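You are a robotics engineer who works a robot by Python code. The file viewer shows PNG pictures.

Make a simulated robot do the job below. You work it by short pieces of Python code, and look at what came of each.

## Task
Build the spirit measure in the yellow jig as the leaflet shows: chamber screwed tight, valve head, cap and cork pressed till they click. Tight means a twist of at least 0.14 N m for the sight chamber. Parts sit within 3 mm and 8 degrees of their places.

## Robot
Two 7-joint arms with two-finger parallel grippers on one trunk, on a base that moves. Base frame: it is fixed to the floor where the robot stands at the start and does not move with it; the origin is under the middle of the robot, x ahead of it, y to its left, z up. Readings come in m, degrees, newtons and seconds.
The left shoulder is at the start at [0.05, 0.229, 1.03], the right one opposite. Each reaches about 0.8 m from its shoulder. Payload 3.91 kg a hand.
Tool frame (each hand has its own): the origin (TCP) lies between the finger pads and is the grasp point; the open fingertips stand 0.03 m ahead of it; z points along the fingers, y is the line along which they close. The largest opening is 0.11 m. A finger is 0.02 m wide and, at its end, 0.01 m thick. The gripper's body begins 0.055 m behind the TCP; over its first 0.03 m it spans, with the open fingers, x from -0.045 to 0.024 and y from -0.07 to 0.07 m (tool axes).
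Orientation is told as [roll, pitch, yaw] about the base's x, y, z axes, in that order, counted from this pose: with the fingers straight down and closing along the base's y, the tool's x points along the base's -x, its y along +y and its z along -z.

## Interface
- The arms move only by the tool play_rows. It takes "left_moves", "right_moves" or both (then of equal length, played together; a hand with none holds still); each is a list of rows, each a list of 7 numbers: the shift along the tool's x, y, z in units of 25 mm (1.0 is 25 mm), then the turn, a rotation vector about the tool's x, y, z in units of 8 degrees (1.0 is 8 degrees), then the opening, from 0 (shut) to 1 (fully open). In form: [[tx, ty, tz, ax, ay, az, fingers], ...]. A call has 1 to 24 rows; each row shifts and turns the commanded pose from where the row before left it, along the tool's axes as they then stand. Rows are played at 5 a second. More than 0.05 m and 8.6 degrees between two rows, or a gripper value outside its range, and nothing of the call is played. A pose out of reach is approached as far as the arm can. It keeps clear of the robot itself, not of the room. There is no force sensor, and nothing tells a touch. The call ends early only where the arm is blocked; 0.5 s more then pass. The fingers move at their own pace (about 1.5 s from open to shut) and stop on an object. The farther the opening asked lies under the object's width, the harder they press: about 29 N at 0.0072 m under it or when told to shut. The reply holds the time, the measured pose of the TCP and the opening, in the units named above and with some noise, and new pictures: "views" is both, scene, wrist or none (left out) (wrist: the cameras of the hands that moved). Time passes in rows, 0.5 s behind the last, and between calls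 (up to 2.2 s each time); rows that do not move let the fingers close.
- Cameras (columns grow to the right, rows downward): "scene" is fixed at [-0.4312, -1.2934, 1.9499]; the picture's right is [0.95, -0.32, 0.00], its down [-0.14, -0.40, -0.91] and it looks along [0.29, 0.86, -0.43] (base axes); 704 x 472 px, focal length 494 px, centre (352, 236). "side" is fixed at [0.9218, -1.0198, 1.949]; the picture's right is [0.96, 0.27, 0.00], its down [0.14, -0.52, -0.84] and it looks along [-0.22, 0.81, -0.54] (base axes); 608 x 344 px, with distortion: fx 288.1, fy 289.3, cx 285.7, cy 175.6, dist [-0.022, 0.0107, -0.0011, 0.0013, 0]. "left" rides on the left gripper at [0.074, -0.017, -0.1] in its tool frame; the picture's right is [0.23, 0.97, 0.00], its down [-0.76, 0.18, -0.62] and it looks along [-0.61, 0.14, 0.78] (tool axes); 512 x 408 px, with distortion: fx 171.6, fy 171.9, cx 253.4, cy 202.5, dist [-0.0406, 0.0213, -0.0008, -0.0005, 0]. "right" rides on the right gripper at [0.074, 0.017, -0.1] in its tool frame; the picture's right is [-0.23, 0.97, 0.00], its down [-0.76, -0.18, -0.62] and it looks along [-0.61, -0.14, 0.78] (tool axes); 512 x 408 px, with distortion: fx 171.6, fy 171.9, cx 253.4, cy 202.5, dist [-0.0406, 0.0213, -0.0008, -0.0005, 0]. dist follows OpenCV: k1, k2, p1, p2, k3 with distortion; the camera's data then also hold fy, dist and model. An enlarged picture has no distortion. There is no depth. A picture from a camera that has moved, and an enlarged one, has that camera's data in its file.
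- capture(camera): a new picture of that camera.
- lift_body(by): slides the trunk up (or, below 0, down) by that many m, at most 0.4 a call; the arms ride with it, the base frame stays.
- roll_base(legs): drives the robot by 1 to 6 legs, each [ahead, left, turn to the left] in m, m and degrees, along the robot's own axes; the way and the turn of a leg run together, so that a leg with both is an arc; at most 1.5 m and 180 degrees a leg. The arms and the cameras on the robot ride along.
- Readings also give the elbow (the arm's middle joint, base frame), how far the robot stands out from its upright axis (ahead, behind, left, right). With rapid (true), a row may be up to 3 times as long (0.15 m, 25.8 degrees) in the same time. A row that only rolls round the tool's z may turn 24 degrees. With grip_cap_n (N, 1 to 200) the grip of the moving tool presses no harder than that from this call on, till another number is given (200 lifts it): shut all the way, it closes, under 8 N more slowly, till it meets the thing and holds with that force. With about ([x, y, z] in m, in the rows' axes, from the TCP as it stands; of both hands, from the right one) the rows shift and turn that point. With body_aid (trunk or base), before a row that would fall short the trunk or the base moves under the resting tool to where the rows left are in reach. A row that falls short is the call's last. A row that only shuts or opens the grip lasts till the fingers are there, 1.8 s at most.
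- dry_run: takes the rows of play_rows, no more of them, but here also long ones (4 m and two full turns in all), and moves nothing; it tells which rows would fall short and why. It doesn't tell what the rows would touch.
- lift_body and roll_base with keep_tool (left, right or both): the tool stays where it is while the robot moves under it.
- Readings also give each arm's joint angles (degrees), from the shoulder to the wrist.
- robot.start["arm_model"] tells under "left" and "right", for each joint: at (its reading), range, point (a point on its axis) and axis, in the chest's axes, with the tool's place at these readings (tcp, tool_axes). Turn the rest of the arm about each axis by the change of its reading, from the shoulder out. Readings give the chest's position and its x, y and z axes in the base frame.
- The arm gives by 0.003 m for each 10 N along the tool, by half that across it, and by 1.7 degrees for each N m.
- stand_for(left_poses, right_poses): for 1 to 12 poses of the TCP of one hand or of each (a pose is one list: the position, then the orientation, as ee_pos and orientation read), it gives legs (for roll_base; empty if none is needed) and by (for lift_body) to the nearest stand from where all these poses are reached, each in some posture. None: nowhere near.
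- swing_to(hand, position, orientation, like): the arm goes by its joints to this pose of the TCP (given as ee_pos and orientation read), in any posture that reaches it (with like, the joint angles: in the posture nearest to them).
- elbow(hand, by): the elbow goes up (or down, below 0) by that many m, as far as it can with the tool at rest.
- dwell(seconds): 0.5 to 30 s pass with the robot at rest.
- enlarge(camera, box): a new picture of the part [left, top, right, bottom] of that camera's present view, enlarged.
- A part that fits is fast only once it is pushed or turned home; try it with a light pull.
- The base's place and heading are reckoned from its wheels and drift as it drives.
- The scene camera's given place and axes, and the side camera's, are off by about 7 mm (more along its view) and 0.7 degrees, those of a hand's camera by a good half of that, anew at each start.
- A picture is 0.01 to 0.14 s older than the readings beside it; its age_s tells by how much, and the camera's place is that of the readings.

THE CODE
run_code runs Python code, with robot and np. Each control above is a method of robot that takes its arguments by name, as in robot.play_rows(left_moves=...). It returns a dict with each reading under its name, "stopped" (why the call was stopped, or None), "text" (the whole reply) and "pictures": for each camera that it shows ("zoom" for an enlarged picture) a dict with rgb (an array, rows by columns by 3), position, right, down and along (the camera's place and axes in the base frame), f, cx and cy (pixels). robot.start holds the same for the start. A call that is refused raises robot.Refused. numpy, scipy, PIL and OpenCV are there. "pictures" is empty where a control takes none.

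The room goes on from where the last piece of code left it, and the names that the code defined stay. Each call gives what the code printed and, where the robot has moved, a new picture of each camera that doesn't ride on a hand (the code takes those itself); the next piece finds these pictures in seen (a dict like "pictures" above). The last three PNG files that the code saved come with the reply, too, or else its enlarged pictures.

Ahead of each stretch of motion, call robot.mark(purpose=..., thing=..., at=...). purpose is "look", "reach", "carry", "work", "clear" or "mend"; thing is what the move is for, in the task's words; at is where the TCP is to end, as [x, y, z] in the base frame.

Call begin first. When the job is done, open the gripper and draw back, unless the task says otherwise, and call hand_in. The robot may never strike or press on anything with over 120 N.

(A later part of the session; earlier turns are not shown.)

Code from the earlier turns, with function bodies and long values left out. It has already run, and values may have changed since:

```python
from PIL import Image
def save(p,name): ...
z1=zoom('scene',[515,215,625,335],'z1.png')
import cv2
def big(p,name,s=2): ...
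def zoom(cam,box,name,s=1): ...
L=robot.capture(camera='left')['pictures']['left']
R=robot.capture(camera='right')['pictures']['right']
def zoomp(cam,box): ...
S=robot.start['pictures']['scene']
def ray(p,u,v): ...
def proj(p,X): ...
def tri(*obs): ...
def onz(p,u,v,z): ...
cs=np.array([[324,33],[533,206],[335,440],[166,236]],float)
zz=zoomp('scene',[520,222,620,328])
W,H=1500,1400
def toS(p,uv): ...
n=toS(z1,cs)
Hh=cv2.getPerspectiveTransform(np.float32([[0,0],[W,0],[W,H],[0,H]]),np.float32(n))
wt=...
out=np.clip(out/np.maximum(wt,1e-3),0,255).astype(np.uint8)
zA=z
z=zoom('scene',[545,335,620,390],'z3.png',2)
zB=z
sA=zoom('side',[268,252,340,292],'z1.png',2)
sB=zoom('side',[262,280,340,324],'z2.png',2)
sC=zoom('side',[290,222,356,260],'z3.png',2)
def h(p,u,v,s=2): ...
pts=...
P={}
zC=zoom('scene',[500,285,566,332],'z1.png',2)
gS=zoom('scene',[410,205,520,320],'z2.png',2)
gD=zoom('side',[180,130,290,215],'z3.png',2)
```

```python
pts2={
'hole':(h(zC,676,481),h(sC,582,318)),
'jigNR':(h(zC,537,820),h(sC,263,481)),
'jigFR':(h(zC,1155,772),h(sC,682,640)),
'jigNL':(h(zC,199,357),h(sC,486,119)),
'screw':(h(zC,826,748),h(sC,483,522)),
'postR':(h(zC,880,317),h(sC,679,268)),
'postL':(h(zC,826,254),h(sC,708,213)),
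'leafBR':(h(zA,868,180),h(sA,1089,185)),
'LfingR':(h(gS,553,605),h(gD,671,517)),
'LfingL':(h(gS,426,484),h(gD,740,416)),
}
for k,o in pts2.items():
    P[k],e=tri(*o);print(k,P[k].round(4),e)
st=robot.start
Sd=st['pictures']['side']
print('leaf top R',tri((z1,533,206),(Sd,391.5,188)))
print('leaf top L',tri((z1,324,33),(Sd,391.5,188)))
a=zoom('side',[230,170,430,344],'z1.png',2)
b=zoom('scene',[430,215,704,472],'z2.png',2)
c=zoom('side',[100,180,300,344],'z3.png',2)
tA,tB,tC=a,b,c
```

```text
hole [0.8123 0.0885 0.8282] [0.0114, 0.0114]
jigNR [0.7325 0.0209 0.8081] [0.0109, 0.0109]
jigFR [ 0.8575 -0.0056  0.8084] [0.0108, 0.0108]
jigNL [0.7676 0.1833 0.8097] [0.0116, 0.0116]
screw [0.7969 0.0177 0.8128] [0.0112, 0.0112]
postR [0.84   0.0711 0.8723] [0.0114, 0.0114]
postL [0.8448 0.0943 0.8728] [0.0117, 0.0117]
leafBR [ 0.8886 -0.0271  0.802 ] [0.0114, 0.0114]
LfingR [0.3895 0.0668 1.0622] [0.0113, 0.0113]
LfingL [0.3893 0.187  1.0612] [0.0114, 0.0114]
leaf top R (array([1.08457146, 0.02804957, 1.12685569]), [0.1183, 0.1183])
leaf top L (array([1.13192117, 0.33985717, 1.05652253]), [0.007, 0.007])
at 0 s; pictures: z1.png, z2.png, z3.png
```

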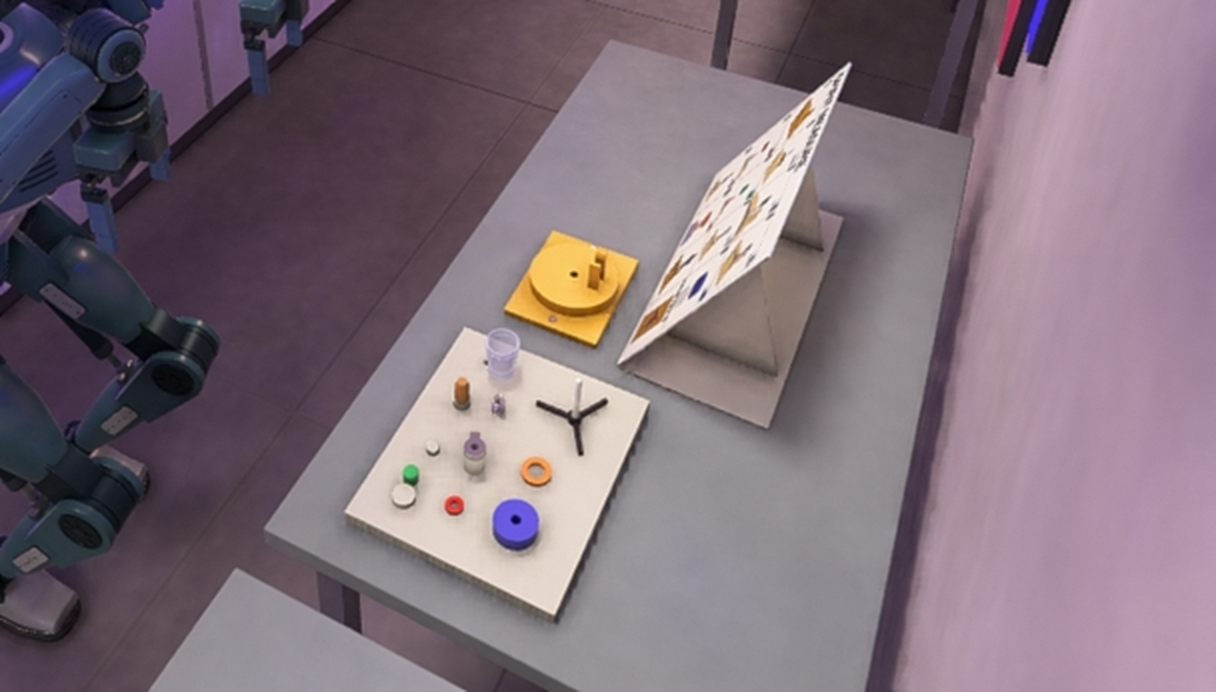

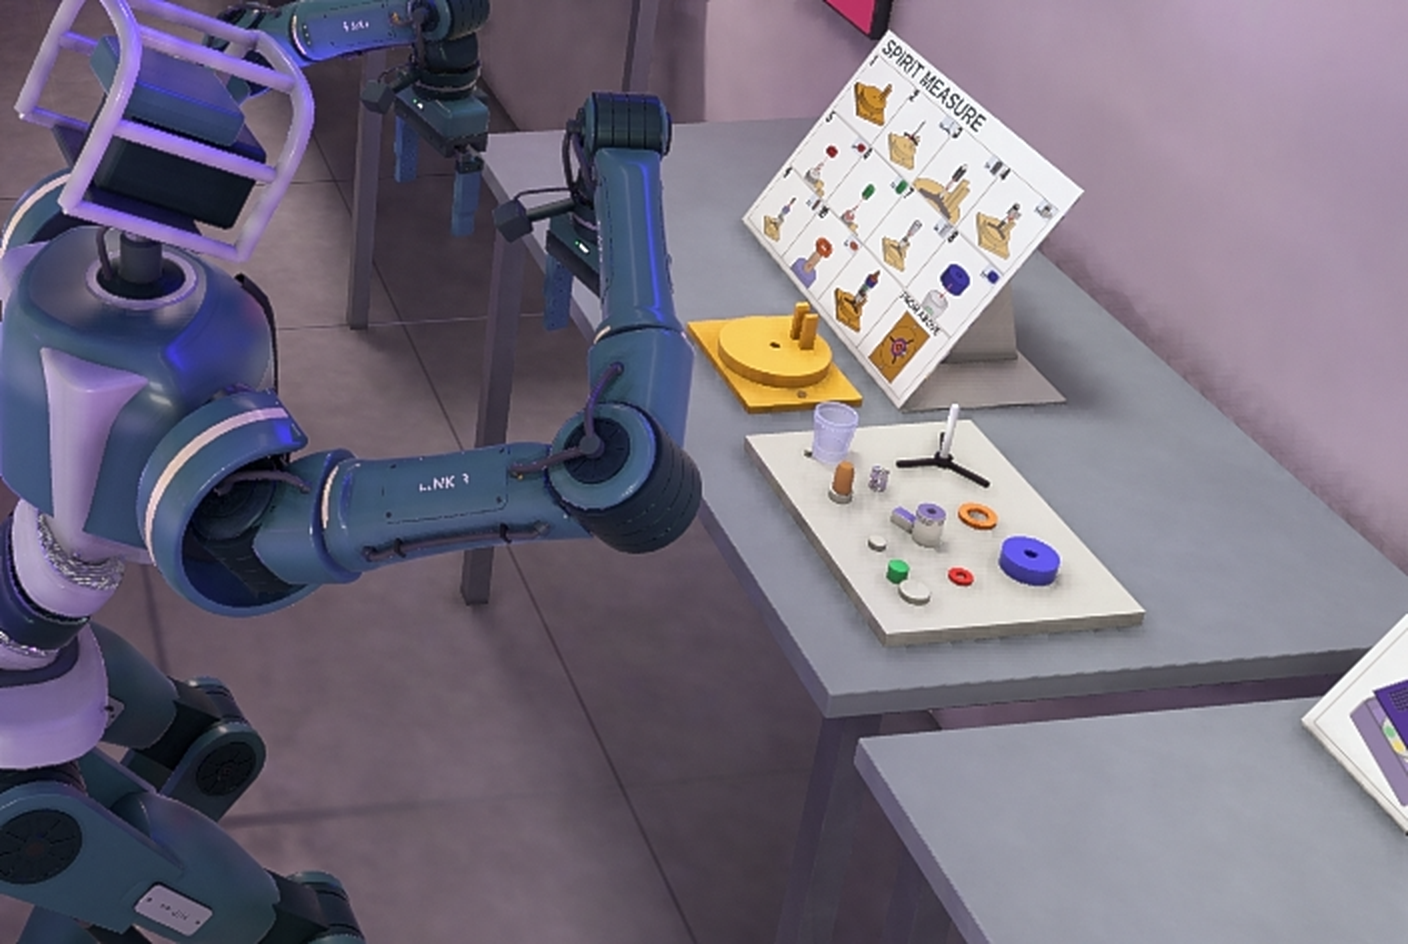

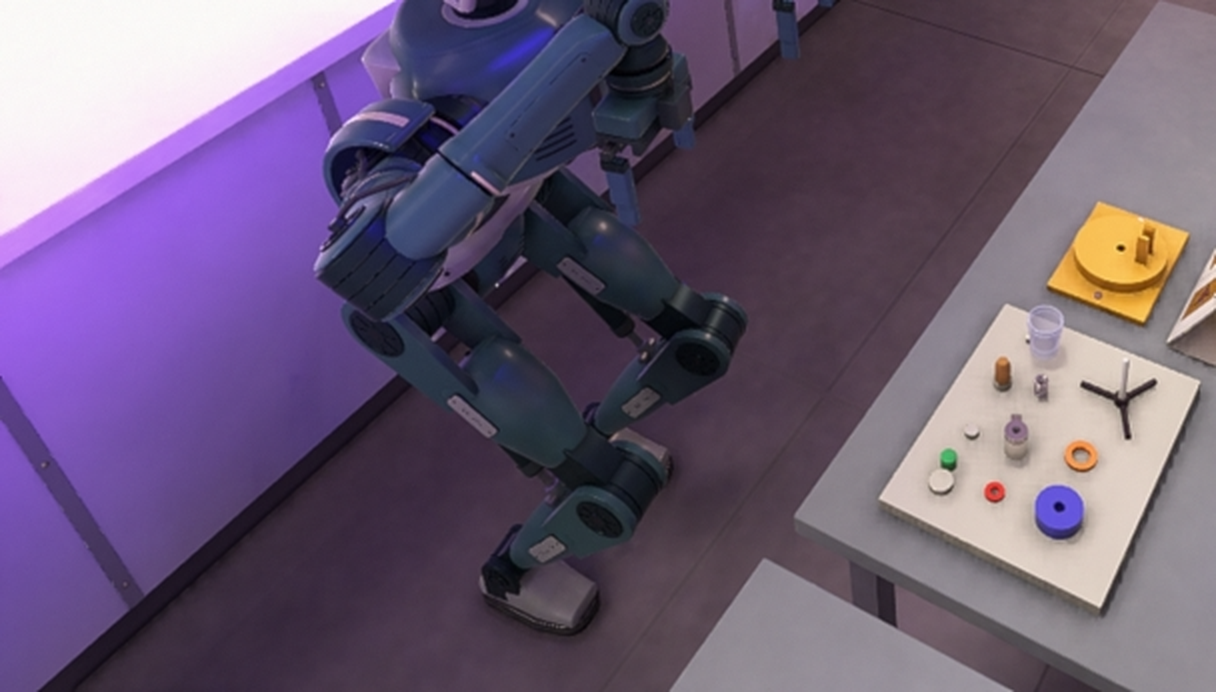

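```python
pts3={
'tabNR':(h(tB,831,695),h(tA,267,528)),
'tabNL':(h(tB,478,136),h(tA,611,42)),
'leafTL':(h(tB,889,31),h(tA,849,63)),
'leafTR':(h(tB,1083,190),h(tA,771,254)),
'leafBL':(h(tB,743,219),h(tA,716,176)),
'tab2':(h(tB,861,739),h(tA,235,570)),
'kneeL':(h(tB,225,770),h(tA,178,377)),
'matFR':(h(tB,1143,611),h(tA,555,613)),
'matFL':(h(tB,970,420),h(tA,649,402)),
}
for k,o in pts3.items():
    P[k],e=tri(*o);print(k,P[k].round(4),e)
print(onz(*h(tA,345,600),0.7),onz(*h(tA,218,350),0.42),onz(*h(tA,145,505),0.42))
# arm model
from scipy.spatial.transform import Rotation as Rot
AM=robot.start['arm_model']
def fk(side,q):
    m=AM[side];T=np.eye(4);js=[]
    for i in range(7):
        a=np.array(m['axis'][i]);a=a/np.linalg.norm(a);p=np.array(m['point'][i])
        Ri=Rot.from_rotvec(a*np.radians(q[i]-m['at'][i])).as_matrix()
        Ti=np.eye(4);Ti[:3,:3]=Ri;Ti[:3,3]=p-Ri@p
        js.append(T[:3,:3]@p+T[:3,3])
        T=T@Ti
    return T[:3,:3]@np.array(m['tcp'])+T[:3,3],T[:3,:3]@np.array(m['tool_axes']).T,np.array(js)
m=AM['right'];pp=np.array(m['point']);print(np.linalg.norm(pp[3]-pp[1]),np.linalg.norm(pp[5]-pp[3]))
poses=[list(P[k]+[0,0,0.02])+[0,0,-12] for k in ['stemtop','corktop','bodytop','orange','chambertop','green','red','blue','hole']]+[[0.812,0.088,1.05,0,0,-12]]
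print(robot.stand_for(right_poses=poses))
```

```text
tabNR [ 0.5457 -0.3488  0.7955] [0.0096, 0.0096]
tabNL [0.7788 0.6929 0.8068] [0.0135, 0.0135]
leafTL [1.1282 0.3411 1.0624] [0.0121, 0.0121]
leafTR [ 1.0365 -0.0569  1.0607] [0.0109, 0.0109]
leafBL [0.9842 0.3743 0.8048] [0.0114, 0.0114]
tab2 [ 0.5324 -0.4039  0.7993] [0.0081, 0.0081]
kneeL [0.1666 0.0976 0.4025] [0.0141, 0.0141]
matFR [ 0.87   -0.3672  0.8111] [0.009, 0.009]
matFL [ 0.9329 -0.0805  0.8128] [0.0097, 0.0097]
[ 0.63079529 -0.34091711  0.7       ] [0.20929149 0.17308135 0.42      ] [ 0.22839416 -0.12942968  0.42      ]
0.31068883146968773 0.3006302213683781
{'stopped': None, 'text': 'legs: [[0.375, 0.15, 0.0]]\nby: 0.0', 'legs': [[0.375, 0.15, 0.0]], 'by': 0.0, 'pictures': {}}
at 0 s; pictures: scene, side
```

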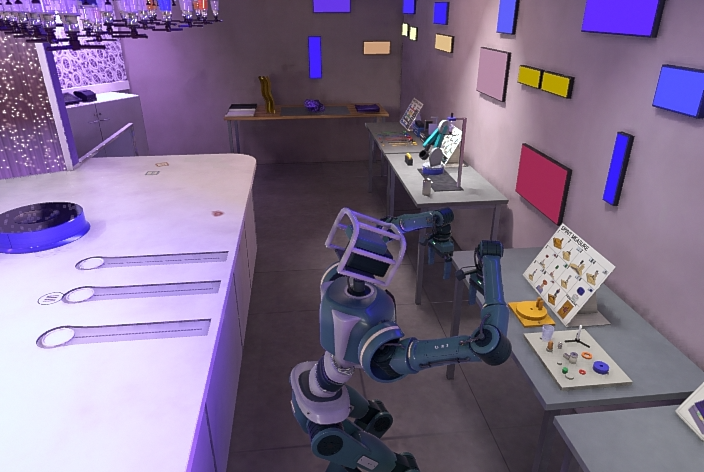

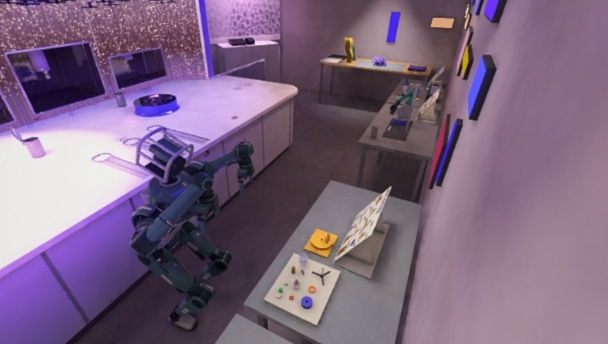

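```python
import pickle
def zoom_at(cam,X,half,base=None):
    p=base or robot.capture(camera=cam)['pictures'][cam]
    u,v=proj(p,X); H_,W_=p['rgb'].shape[:2]
    hw=half; hh=half*H_/W_
    u=min(max(u,hw),W_-hw); v=min(max(v,hh),H_-hh)
    return zoomp(cam,[int(round(u-hw)),int(round(v-hh)),int(round(u+hw)),int(round(v+hh))])
F0={}
for cam,half in (('scene',50),('side',44)):
    for nm,X in (('mat',[0.77,-0.19,0.83]),('jig',[0.82,0.06,0.84]),('matR',[0.76,-0.27,0.82]),('matL',[0.8,-0.1,0.84])):
        F0[cam,nm]=[zoom_at(cam,X,half) for i in range(4)]
        print(cam,nm,F0[cam,nm][0]['f'],[np.round(p['position'],4).tolist() for p in F0[cam,nm][:1]])
pickle.dump(F0,open('F0.pkl','wb'))
for i in range(5):
    r=robot.capture(camera='right'); p=r['pictures']['right']; print(p['position'],p['along'],[k for k in r.keys()] if i==0 else '')
fr1=zoom('right',[120,150,240,250],'z1.png',2)
fr2=zoom('right',[300,130,420,230],'z2.png',2)
print({k:(v if k!='rgb' else v.shape) for k,v in fr1.items()})
fr3=zoom('scene',[420,235,460,285],'z3.png',2)
```

```text
scene mat 3478.5 [[-0.4312, -1.2934, 1.9499]]
scene jig 3478.5 [[-0.4312, -1.2934, 1.9499]]
scene matR 3478.5 [[-0.4312, -1.2934, 1.9499]]
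scene matL 3478.5 [[-0.4312, -1.2934, 1.9499]]
side mat 1977.8 [[0.9218, -1.0198, 1.949]]
side jig 1985.4 [[0.9218, -1.0198, 1.949]]
side matR 1971.0 [[0.9218, -1.0198, 1.949]]
side matL 1977.8 [[0.9218, -1.0198, 1.949]]
[ 0.2906 -0.184   1.2236] [ 0.6081 -0.141  -0.7813] ['stopped', 'text', 'taken', 'pictures']
[ 0.2906 -0.184   1.2236] [ 0.6081 -0.141  -0.7813] 
[ 0.2906 -0.184   1.2236] [ 0.6081 -0.141  -0.7813] 
[ 0.2906 -0.184   1.2236] [ 0.6081 -0.141  -0.7813] 
[ 0.2906 -0.184   1.2236] [ 0.6081 -0.141  -0.7813] 
{'position': array([ 0.2906, -0.184 ,  1.2236]), 'right': array([ 2.258e-01,  9.742e-01, -1.000e-04]), 'down': array([ 0.7612, -0.1763,  0.6241]), 'along': array([ 0.6081, -0.141 , -0.7813]), 'f': 692.0, 'cx': 556.6, 'cy': 214.5, 'age_s': 0.05, 'rgb': (410, 512, 3)}
at 0 s; pictures: z1.png, z2.png, z3.png
```

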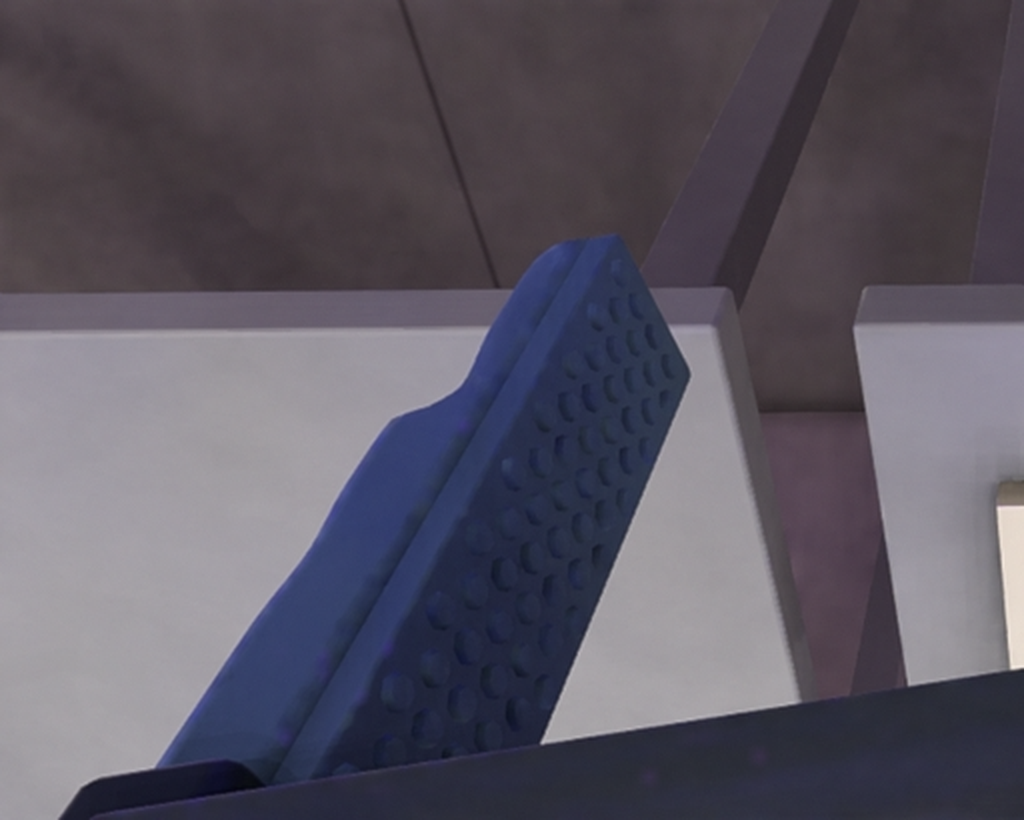

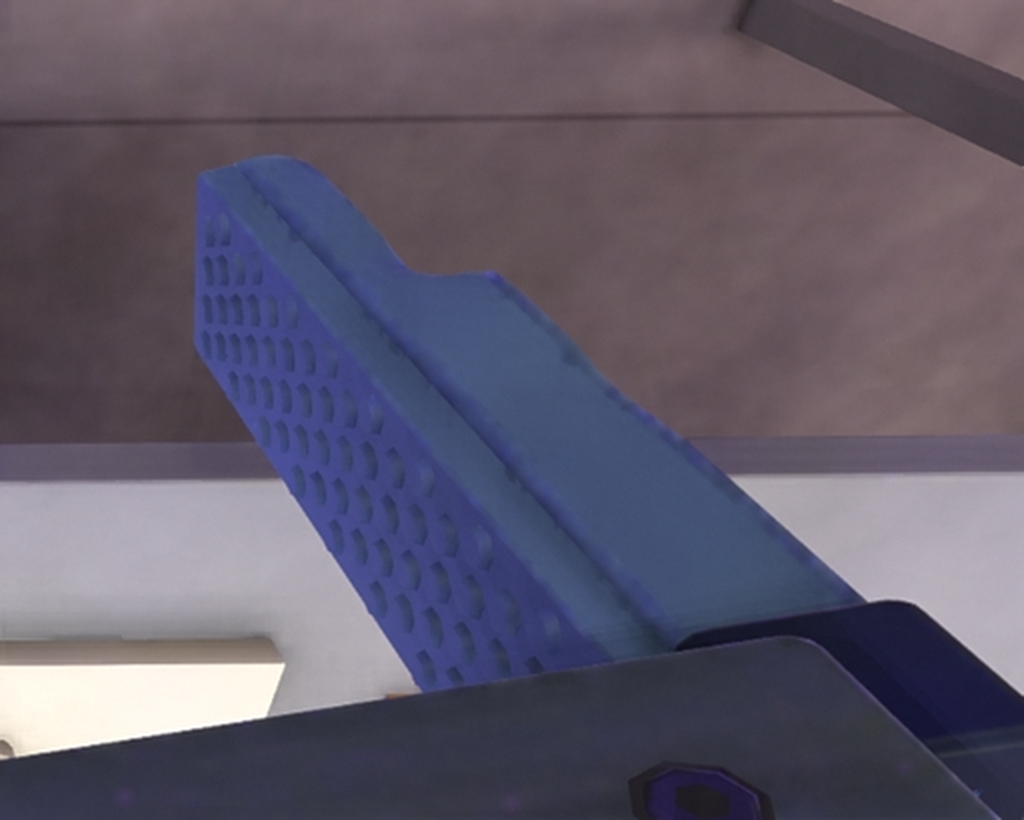

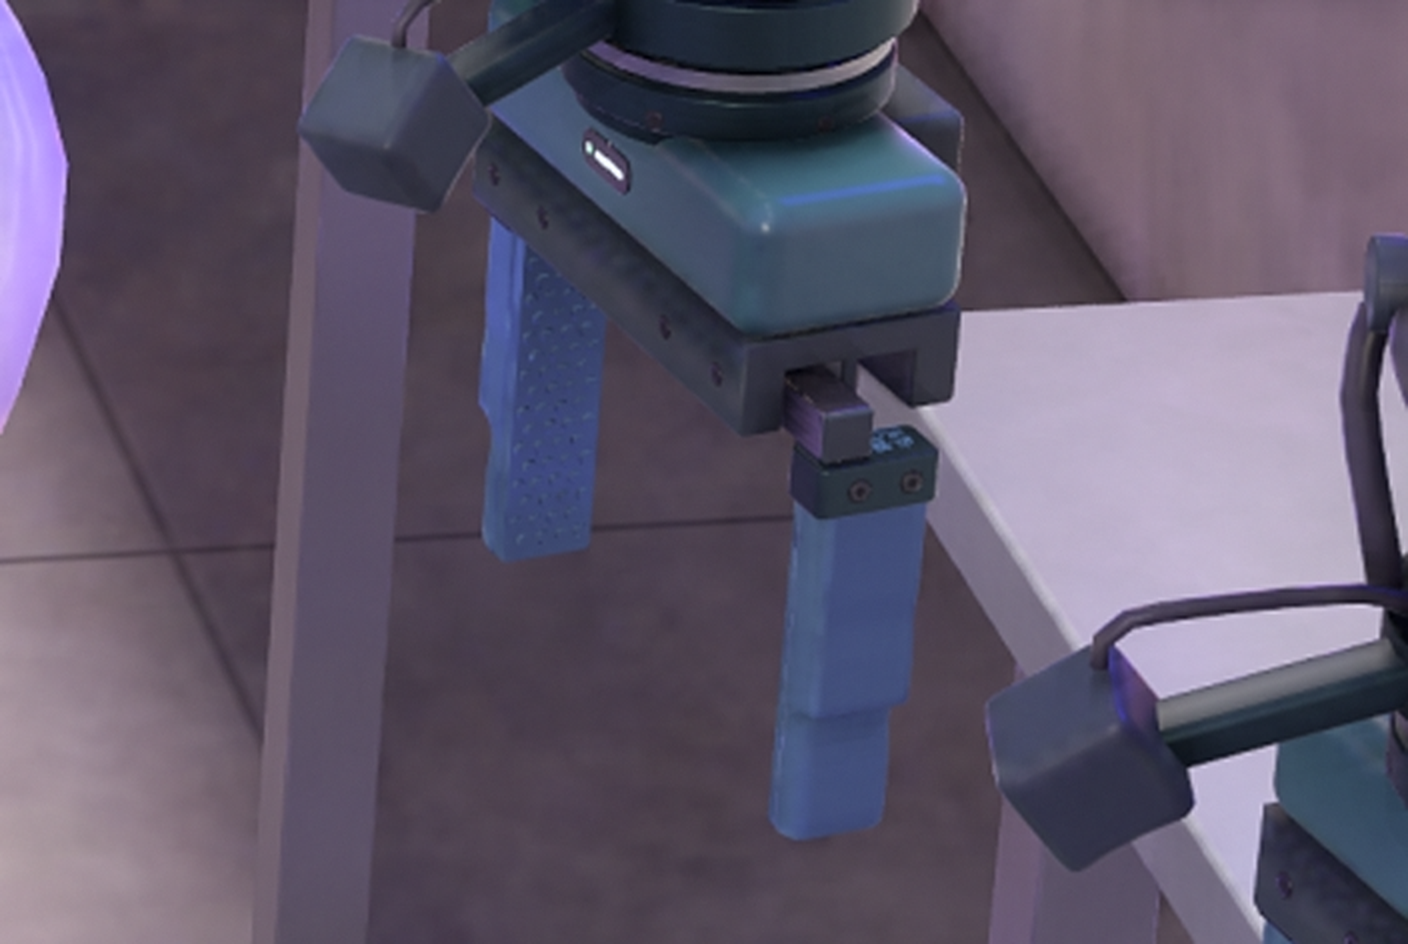

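```python
fl1=zoomp('left',[110,130,230,230]); fl2=zoomp('left',[280,150,400,250])
robot.mark(purpose='reach',thing='plunger (stand at the table)',at=[0.694,-0.173,1.12])
r=robot.lift_body(by=0.15,keep_tool='both'); print(r['text'])
r=robot.roll_base(legs=[[0.367,0.135,-12]]); print(r['text'])
last=r
```

```text
time_s: 2.8
left_ee_pos: [0.3939, 0.1356, 1.0922]
left_orientation: [0.1, 0.1, 0.1]
left_width: 0.1101
left_joint angles: [99.5, 40.3, -81.7, 113.0, -77.6, 100.3, -105.6]
left_elbow: [0.2934, 0.4126, 1.2265]
right_ee_pos: [0.3643, -0.2031, 1.1221]
right_orientation: [0.1, 0.0, -0.1]
right_width: 0.1101
right_joint angles: [114.5, 54.0, -92.0, 119.6, -68.5, 98.3, -113.1]
right_elbow: [0.2328, -0.4709, 1.26]
trunk travel left (down, up): [-0.4, 0.103]
robot x, y, heading: [0.0003, 0.001, 0.2]
stands out: [0.439, 0.295, 0.476, 0.527]
chest position: [0.0001, -0.001, 1.1799]
chest axes: [[1.0, 0.0, 0.0], [0.0, 1.0, 0.0], [0.0, 0.0, 1.0]]
time_s: 5.5
left_ee_pos: [0.7973, 0.1492, 1.0921]
left_orientation: [0.0, 0.0, -11.9]
left_width: 0.1101
left_joint angles: [99.6, 40.2, -81.7, 112.9, -77.5, 100.3, -105.6]
left_elbow: [0.756, 0.4414, 1.2234]
right_ee_pos: [0.6972, -0.177, 1.1227]
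right_orientation: [0.0, 0.0, -12.0]
right_width: 0.1101
right_joint angles: [114.6, 54.0, -91.9, 119.6, -68.4, 98.3, -113.1]
right_elbow: [0.5131, -0.4067, 1.262]
trunk travel left (down, up): [-0.4, 0.103]
robot x, y, heading: [0.3869, 0.0992, -12.2]
stands out: [0.439, 0.295, 0.476, 0.527]
chest position: [0.3835, 0.0998, 1.1791]
chest axes: [[0.9779, -0.2089, -0.0004], [0.2089, 0.9779, -0.0002], [0.0005, 0.0001, 1.0]]
at 6 s; pictures: scene, side, 097_zoom.png, 098_zoom.png
```

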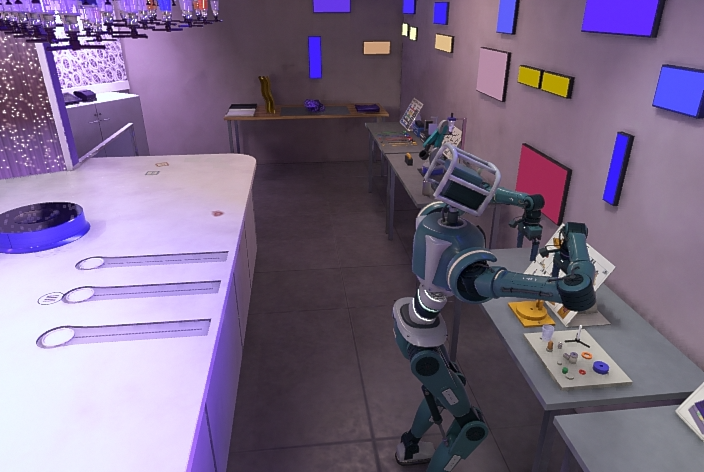

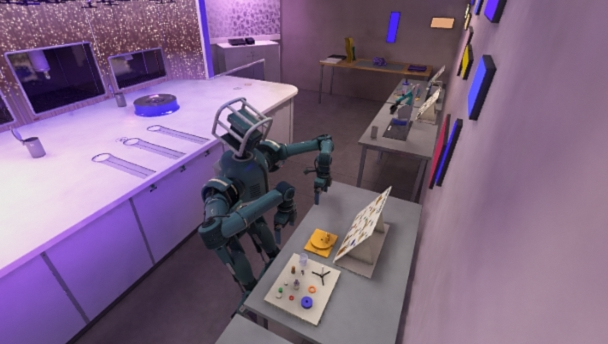

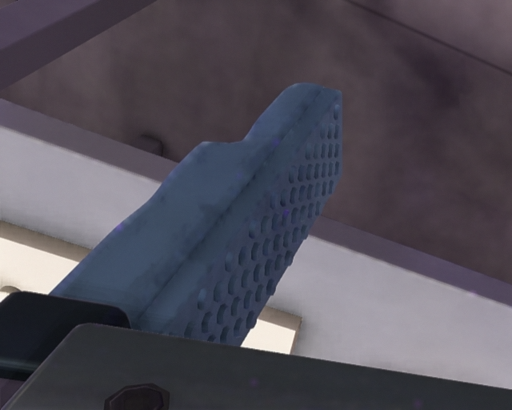

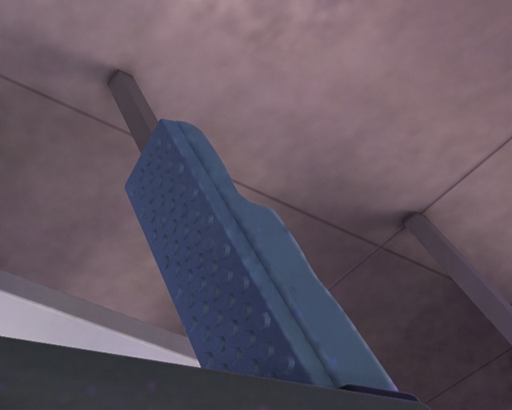

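```python
R0=np.diag([-1.,1,-1])
def Rof(o): return Rot.from_euler('xyz',o,degrees=True).as_matrix()@R0
def eul(R): return Rot.from_matrix(R@R0).as_euler('xyz',degrees=True)
def camR(p):
    M=np.stack([p['right'],p['down'],p['along']],1).astype(float)
    U,_,Vt=np.linalg.svd(M);return U@Vt
cl=robot.capture(camera='left')['pictures']['left'];cr=robot.capture(camera='right')['pictures']['right']
for nm,p,rd in (('left',L,robot.start),('right',R,robot.start),('left',cl,last),('right',cr,last)):
    Rt=Rof(rd[nm+'_orientation']);print(nm,(Rt.T@(p['position']-np.array(rd[nm+'_ee_pos']))).round(4),(Rt.T@camR(p)).T.round(4).tolist())
Image.fromarray(np.hstack([cl['rgb'],cr['rgb']]).astype(np.uint8)).resize((2048,816),Image.LANCZOS).save('z1.png')
r1=zoom_at('right',[0.77,-0.19,0.82],80);big(r1,'z2.png',2)
l1=zoom_at('left',[0.81,0.088,0.83],60);big(l1,'z3.png',2)
```

```text
left [ 0.0736 -0.0173 -0.1014] [[0.2274, 0.9738, 0.0015], [-0.7608, 0.1787, -0.6239], [-0.6078, 0.1407, 0.7815]]
right [ 0.0735  0.0174 -0.1011] [[-0.2241, 0.9746, 0.0018], [-0.7615, -0.1739, -0.6245], [-0.6083, -0.1413, 0.7811]]
left [ 0.0737 -0.0175 -0.1008] [[0.2261, 0.9741, 0.0], [-0.7607, 0.1766, -0.6246], [-0.6084, 0.1412, 0.781]]
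right [ 0.0755  0.0192 -0.1012] [[-0.2277, 0.9737, -0.0015], [-0.761, -0.1789, -0.6236], [-0.6074, -0.1409, 0.7818]]
at 6 s; pictures: z2.png, z3.png
```

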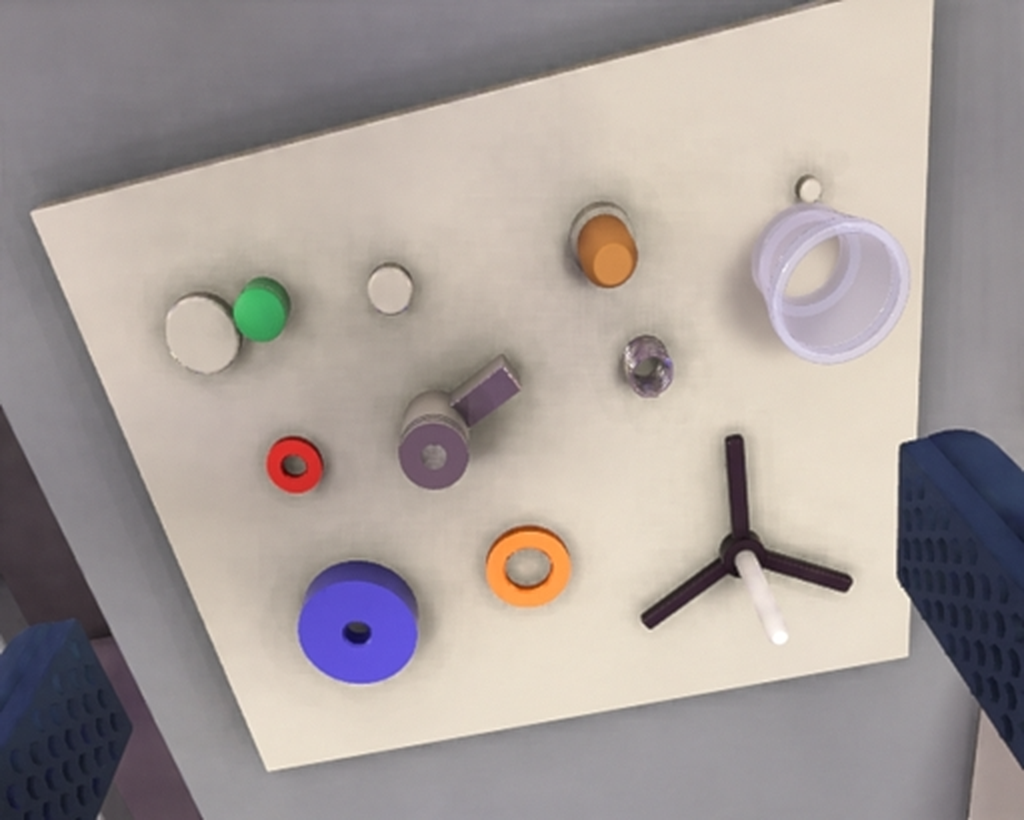

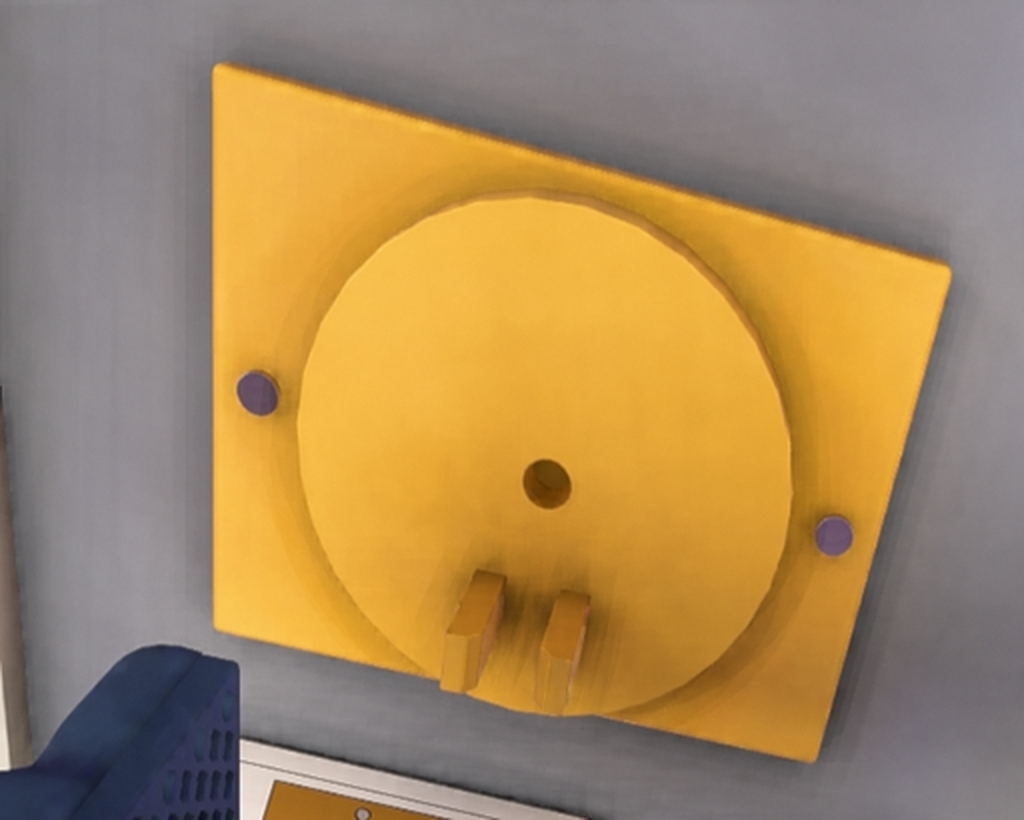

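```python
lib=r'''
import numpy as np, cv2, pickle
from PIL import Image, ImageDraw
from scipy.spatial.transform import Rotation as Rot
from scipy.optimize import least_squares
from scipy.ndimage import map_coordinates, gaussian_filter1d
MOUNT={'right':(np.array([0.0735,0.0174,-0.101]),None),'left':(np.array([0.0735,-0.0174,-0.101]),None)}
def _mR(s):
    r=np.array([s*0.2258,0.9742,0]);a=np.array([-0.6083,s*0.141,0.7811]);r/=np.linalg.norm(r);a-=r*(a@r);a/=np.linalg.norm(a)
    return np.stack([r,np.cross(a,r),a],1)
MOUNT={'right':(MOUNT['right'][0],_mR(-1)),'left':(MOUNT['left'][0],_mR(1))}
DEL={c:np.zeros(6) for c in ('left','right','scene','side')}
class View:
    def __init__(s,cam,p,name=None):
        s.cam=cam;s.pos0=np.array(p['position'],float);s.R0=camR(p);s.tiles=[];s.base=p;s.name=name;s.eps=np.zeros(6)
    def tool(s):
        t,Rm=MOUNT[s.cam];Rt=s.R0@Rm.T;return s.pos0-Rt@t,Rt
    def pose(s,d=None,e=None):
        d=DEL[s.cam] if d is None else d; e=s.eps if e is None else e
        d=d+e
        return s.pos0+s.R0@d[:3], s.R0@Rot.from_rotvec(d[3:]).as_matrix()
    def norm(s,X,pose=None):
        o,Rr=pose or s.pose();c=(np.asarray(X,float)-o)@Rr;return c[...,:2]/c[...,2:]
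    def ray(s,n,pose=None):
        o,Rr=pose or s.pose();n=np.asarray(n,float);d=np.concatenate([n,np.ones(n.shape[:-1]+(1,))],-1)@Rr.T;return o,d
    def onz(s,n,z,pose=None):
        o,d=s.ray(n,pose);return o+d*((z-o[2])/d[...,2:])
    def basepx(s,X):
        n=s.norm(X);p=s.base;x,y=n[...,0],n[...,1]
        if p.get('dist') is not None:
            k1,k2,p1,p2,k3=p['dist']; r2=x*x+y*y; g=1+k1*r2+k2*r2*r2+k3*r2**3
            x,y=x*g+2*p1*x*y+p2*(r2+2*x*x), y*g+p1*(r2+2*y*y)+2*p2*x*y
        return np.stack([p['cx']+p['f']*x,p['cy']+p.get('fy',p['f'])*y],-1)
    def grab(s,X,half=None):
        half=half or {'scene':56,'side':48,'left':41,'right':41}[s.cam]
        u,v=s.basepx(X);H_,W_=s.base['rgb'].shape[:2];hw=half;hh=half*H_/W_
        u=min(max(u,hw),W_-hw); v=min(max(v,hh),H_-hh)
        t=robot.enlarge(camera=s.cam,box=[int(round(u-hw)),int(round(v-hh)),int(round(u+hw)),int(round(v+hh))])['pictures']['zoom']
        s.add(t);return t
    def add(s,t):
        s.tiles.append(t);s.tiles.sort(key=lambda t:-t['f'])
    def sample_n(s,n):
        sh=n.shape[:-1];n=n.reshape(-1,2);out=np.zeros((len(n),3),np.float32);best=np.full(len(n),-1e9)
        for t in s.tiles:
            u=t['cx']+t['f']*n[:,0];v=t['cy']+t['f']*n[:,1];H_,W_=t['rgb'].shape[:2]
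            m=np.minimum(np.minimum(u,W_-1-u),np.minimum(v,H_-1-v))
            sc=np.where(m>2,np.round(np.log(t['f'])*4)*1000+m,-1e9);k=sc>best
            if k.any():
                im=np.asarray(t['rgb'],np.float32)
                for c in range(3): out[k,c]=map_coordinates(im[...,c],[v[k],u[k]],order=1)
                best[k]=sc[k]
        return out.reshape(sh+(3,)),(best>-1e8).reshape(sh)
    def sample(s,X): return s.sample_n(s.norm(X))
    def virt(s,X,half,size=800,up=(0,0,1)):
        return Virt(s,X,half,size,up)
class Virt:
    # upright virtual picture from the view's centre, aimed at X, +-half metres
    def __init__(s,v,X,half,size,up):
        s.v=v;o,_=v.pose();s.o=o;X=np.array(X,float);a=X-o;D=np.linalg.norm(a);a/=D
        r=np.cross(a,up);r/=np.linalg.norm(r);s.R=np.stack([r,np.cross(a,r),a],1);s.f=size/2/(half/D);s.c=(size-1)/2;s.mm=half*2000/size
        g=(np.arange(size)-s.c)/s.f;x,y=np.meshgrid(g,g);Pw=o+np.stack([x,y,np.ones_like(x)],-1)@s.R.T
        im,ok=v.sample(Pw);s.raw=im;s.im=np.clip(im,0,255).astype(np.uint8).copy()
        s.Rc=v.pose()[1].T@s.R
    def px(s,X):
        c=(np.asarray(X,float)-s.o)@s.R;return s.c+s.f*c[...,:2]/c[...,2:]
    def n(s,u,v):
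        d=s.Rc@np.array([(u-s.c)/s.f,(v-s.c)/s.f,1]);return d[:2]/d[2]
    def onz(s,u,v,z): return s.v.onz(s.n(u,v),z)
    def gain(s,g=1.0,gam=1.0):
        s.im=np.clip(255*(np.clip(s.raw,0,255)/255*g)**gam,0,255).astype(np.uint8).copy();return s
    def line(s,Xs,col=(0,255,0),closed=False):
        cv2.polylines(s.im,[np.round(s.px(Xs)*16).astype(np.int32)],closed,col,1,cv2.LINE_AA,4);return s
    def dots(s,Xs,col=(0,255,0),r=1.3):
        for p in np.atleast_2d(s.px(Xs)): cv2.circle(s.im,tuple(int(q) for q in np.round(p*16)),int(r*16),col,-1,cv2.LINE_AA,4)
        return s
    def circ(s,c,r,col=(0,255,0),n=24): return s.dots(circle(c,r,n),col)
def circle(c,r,n=48):
    a=np.arange(n)*2*np.pi/n;return np.array(c[:3],float)+r*np.stack([np.cos(a),np.sin(a),0*a],1)
def sheet(ims,name,cols=None):
    ims=[i.im if hasattr(i,'im') else np.asarray(i,np.uint8) for i in ims];cols=cols or len(ims)
    while len(ims)%cols: ims.append(np.zeros_like(ims[0]))
    Image.fromarray(np.vstack([np.hstack(ims[i:i+cols]) for i in range(0,len(ims),cols)])).save(name)
def look(cam,Xs=(),name=None,wide=None):
    v=View(cam,robot.capture(camera=cam)['pictures'][cam],name)
    for X in Xs: v.grab(X)
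    if wide is not None: v.grab(wide[0],wide[1])
    return v
def tn(t,u,v,s=2): return np.array([((u+.5)/s-.5-t['cx'])/t['f'],((v+.5)/s-.5-t['cy'])/t['f']])
def triv(*obs):
    A=np.zeros((3,3));b=np.zeros(3);rs=[]
    for v,n in obs:
        o,d=v.ray(n);d=d/np.linalg.norm(d);M=np.eye(3)-np.outer(d,d);A+=M;b+=M@o;rs.append((o,M))
    X=np.linalg.solve(A,b)
    return X,[round(float(np.linalg.norm(M@(X-o)))*1000,2) for o,M in rs]
def snap(v,c,r,tol=0.001,n=48,thr=6,arc=None):
    """edge points of a level circle; returns normalised picture points"""
    c=np.array(c[:3],float);a=np.arange(n)*2*np.pi/n
    if arc is not None: a=np.radians(np.linspace(arc[0],arc[1],n))
    o,_=v.pose();px=np.linalg.norm(c-o)/v.tiles[0]['f']
    st=px/3;k=int((tol+3*px)/st);ts=np.arange(-k,k+1)*st
    da=np.array([-1,0,1])*px/r
    A=a[:,None]+da[None]
    E=np.stack([np.cos(A),np.sin(A),0*A],-1)
    X=c+E[:,:,None,:]*(r+ts)[None,None,:,None]
    im,ok=v.sample(X);im=im.mean(1);ok=ok.all((1,2))
    g=np.linalg.norm(gaussian_filter1d(im,2.0,axis=1,order=1),axis=-1)*3
    w=np.exp(-0.5*(ts/tol)**2)*(np.abs(ts)<=tol)
    out=[]
    for i in range(n):
        if not ok[i]: continue
        pk=np.zeros_like(ts);m=(g[i,1:-1]>=g[i,:-2])&(g[i,1:-1]>g[i,2:]);pk[1:-1]=m*g[i,1:-1]
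        j=np.argmax(pk*w)
        if (pk*w)[j]<=0 or g[i,j]<thr: continue
        y0,y1,y2=g[i,j-1:j+2];t=ts[j]+st*0.5*(y0-y2)/(y0-2*y1+y2)
        out.append(c+E[i,1]*(r+t))
    return v.norm(np.array(out)) if len(out) else np.zeros((0,2))
def fitc(v,ns,z,c,r,fixr=False,sc=0.00015):
    Xp=v.onz(ns,z)[:,:2]
    f=(lambda p:np.linalg.norm(Xp-p[:2],axis=1)-r) if fixr else (lambda p:np.linalg.norm(Xp-p[:2],axis=1)-p[2])
    s=least_squares(f,[c[0],c[1]] if fixr else [c[0],c[1],r],loss='cauchy',f_scale=sc,x_scale=1e-3)
    return np.array([s.x[0],s.x[1],z]),(r if fixr else s.x[2]),f(s.x)
def findc(v,c,r,search=0.003,tol=0.0007,fixr=False,arc=None,thr=6):
    """search a level circle at height c[2] near c; gives centre, radius, inlier points, rms"""
    c=np.array(c[:3],float)
    if search>0:
        o,_=v.pose();px=np.linalg.norm(c-o)/v.tiles[0]['f'];st=max(px/1.5,0.0001);k=int((r+search+0.002)/st)
        g=np.arange(-k,k+1)*st;x,y=np.meshgrid(g,g);im,ok=v.sample(c+np.stack([x,y,0*x],-1))
        im=cv2.GaussianBlur(im,(0,0),max(1.5,0.00025/st));gy,gx=np.gradient(im,axis=(0,1))
        a=np.arange(72)*2*np.pi/72 if arc is None else np.radians(np.linspace(arc[0],arc[1],72))
        m=int(search/st);sc=np.zeros((2*m+1,2*m+1))
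        for t in a:
            i=k+int(round(r*np.sin(t)/st));j=k+int(round(r*np.cos(t)/st))
            sl=(slice(i-m,i+m+1),slice(j-m,j+m+1))
            sc+=np.sqrt(np.linalg.norm(gx[sl]*np.cos(t)+gy[sl]*np.sin(t),axis=-1))
        i,j=np.unravel_index(np.argmax(sc),sc.shape);c=c+np.array([(j-m)*st,(i-m)*st,0])
    for it in range(3):
        ns=snap(v,c,r,tol,arc=arc,thr=thr)
        if len(ns)<8: return None
        c,r,res=fitc(v,ns,c[2],c,r,fixr)
    k=np.abs(res)<max(2.5*1.48*np.median(np.abs(res)),0.0001)
    return c,r,ns[k],float(np.sqrt(np.mean(res[k]**2)))
'''
open('lib.py','w').write(lib);exec(lib)
VS=View('scene',S,'scene0');VD=View('side',Sd,'side0')
for (cam,nm),ts in F0.items(): (VS if cam=='scene' else VD).add(ts[0])
print(np.abs(F0['scene','mat'][0]['rgb'].astype(float)-F0['scene','mat'][1]['rgb']).mean())
grid=[[0.70,-0.26,0.82],[0.79,-0.27,0.82],[0.73,-0.13,0.83],[0.84,-0.14,0.83],[0.76,-0.2,0.83],[0.75,-0.08,0.84],[0.81,0.088,0.83],[0.77,0.04,0.81],[0.8,0.15,0.81],[0.85,0.03,0.81]]
VR1=look('right',grid,'R1',wide=([0.78,-0.1,0.82],130));VL1=look('left',grid,'L1',wide=([0.78,-0.05,0.82],130))
VR1.add(r1);VL1.add(l1)
a=VR1.virt([0.8,0.06,0.83],0.11,800,up=(1,0,0));b=VL1.virt([0.77,-0.19,0.83],0.14,800,up=(0,0,1))
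sheet([a,b],'z1.png');vr_j,vl_m=a,b
print(VL1.tool()[0],VR1.tool()[0],View('left',L).tool()[0],View('right',R).tool()[0])
```

```text
0.7999004879301489
[0.79712917 0.14919327 1.09191599] [ 0.69547483 -0.17475299  1.12281614] [0.39300537 0.13636156 1.09207658] [ 0.36406417 -0.20140059  1.12257403]
at 6 s; pictures: z1.png
```

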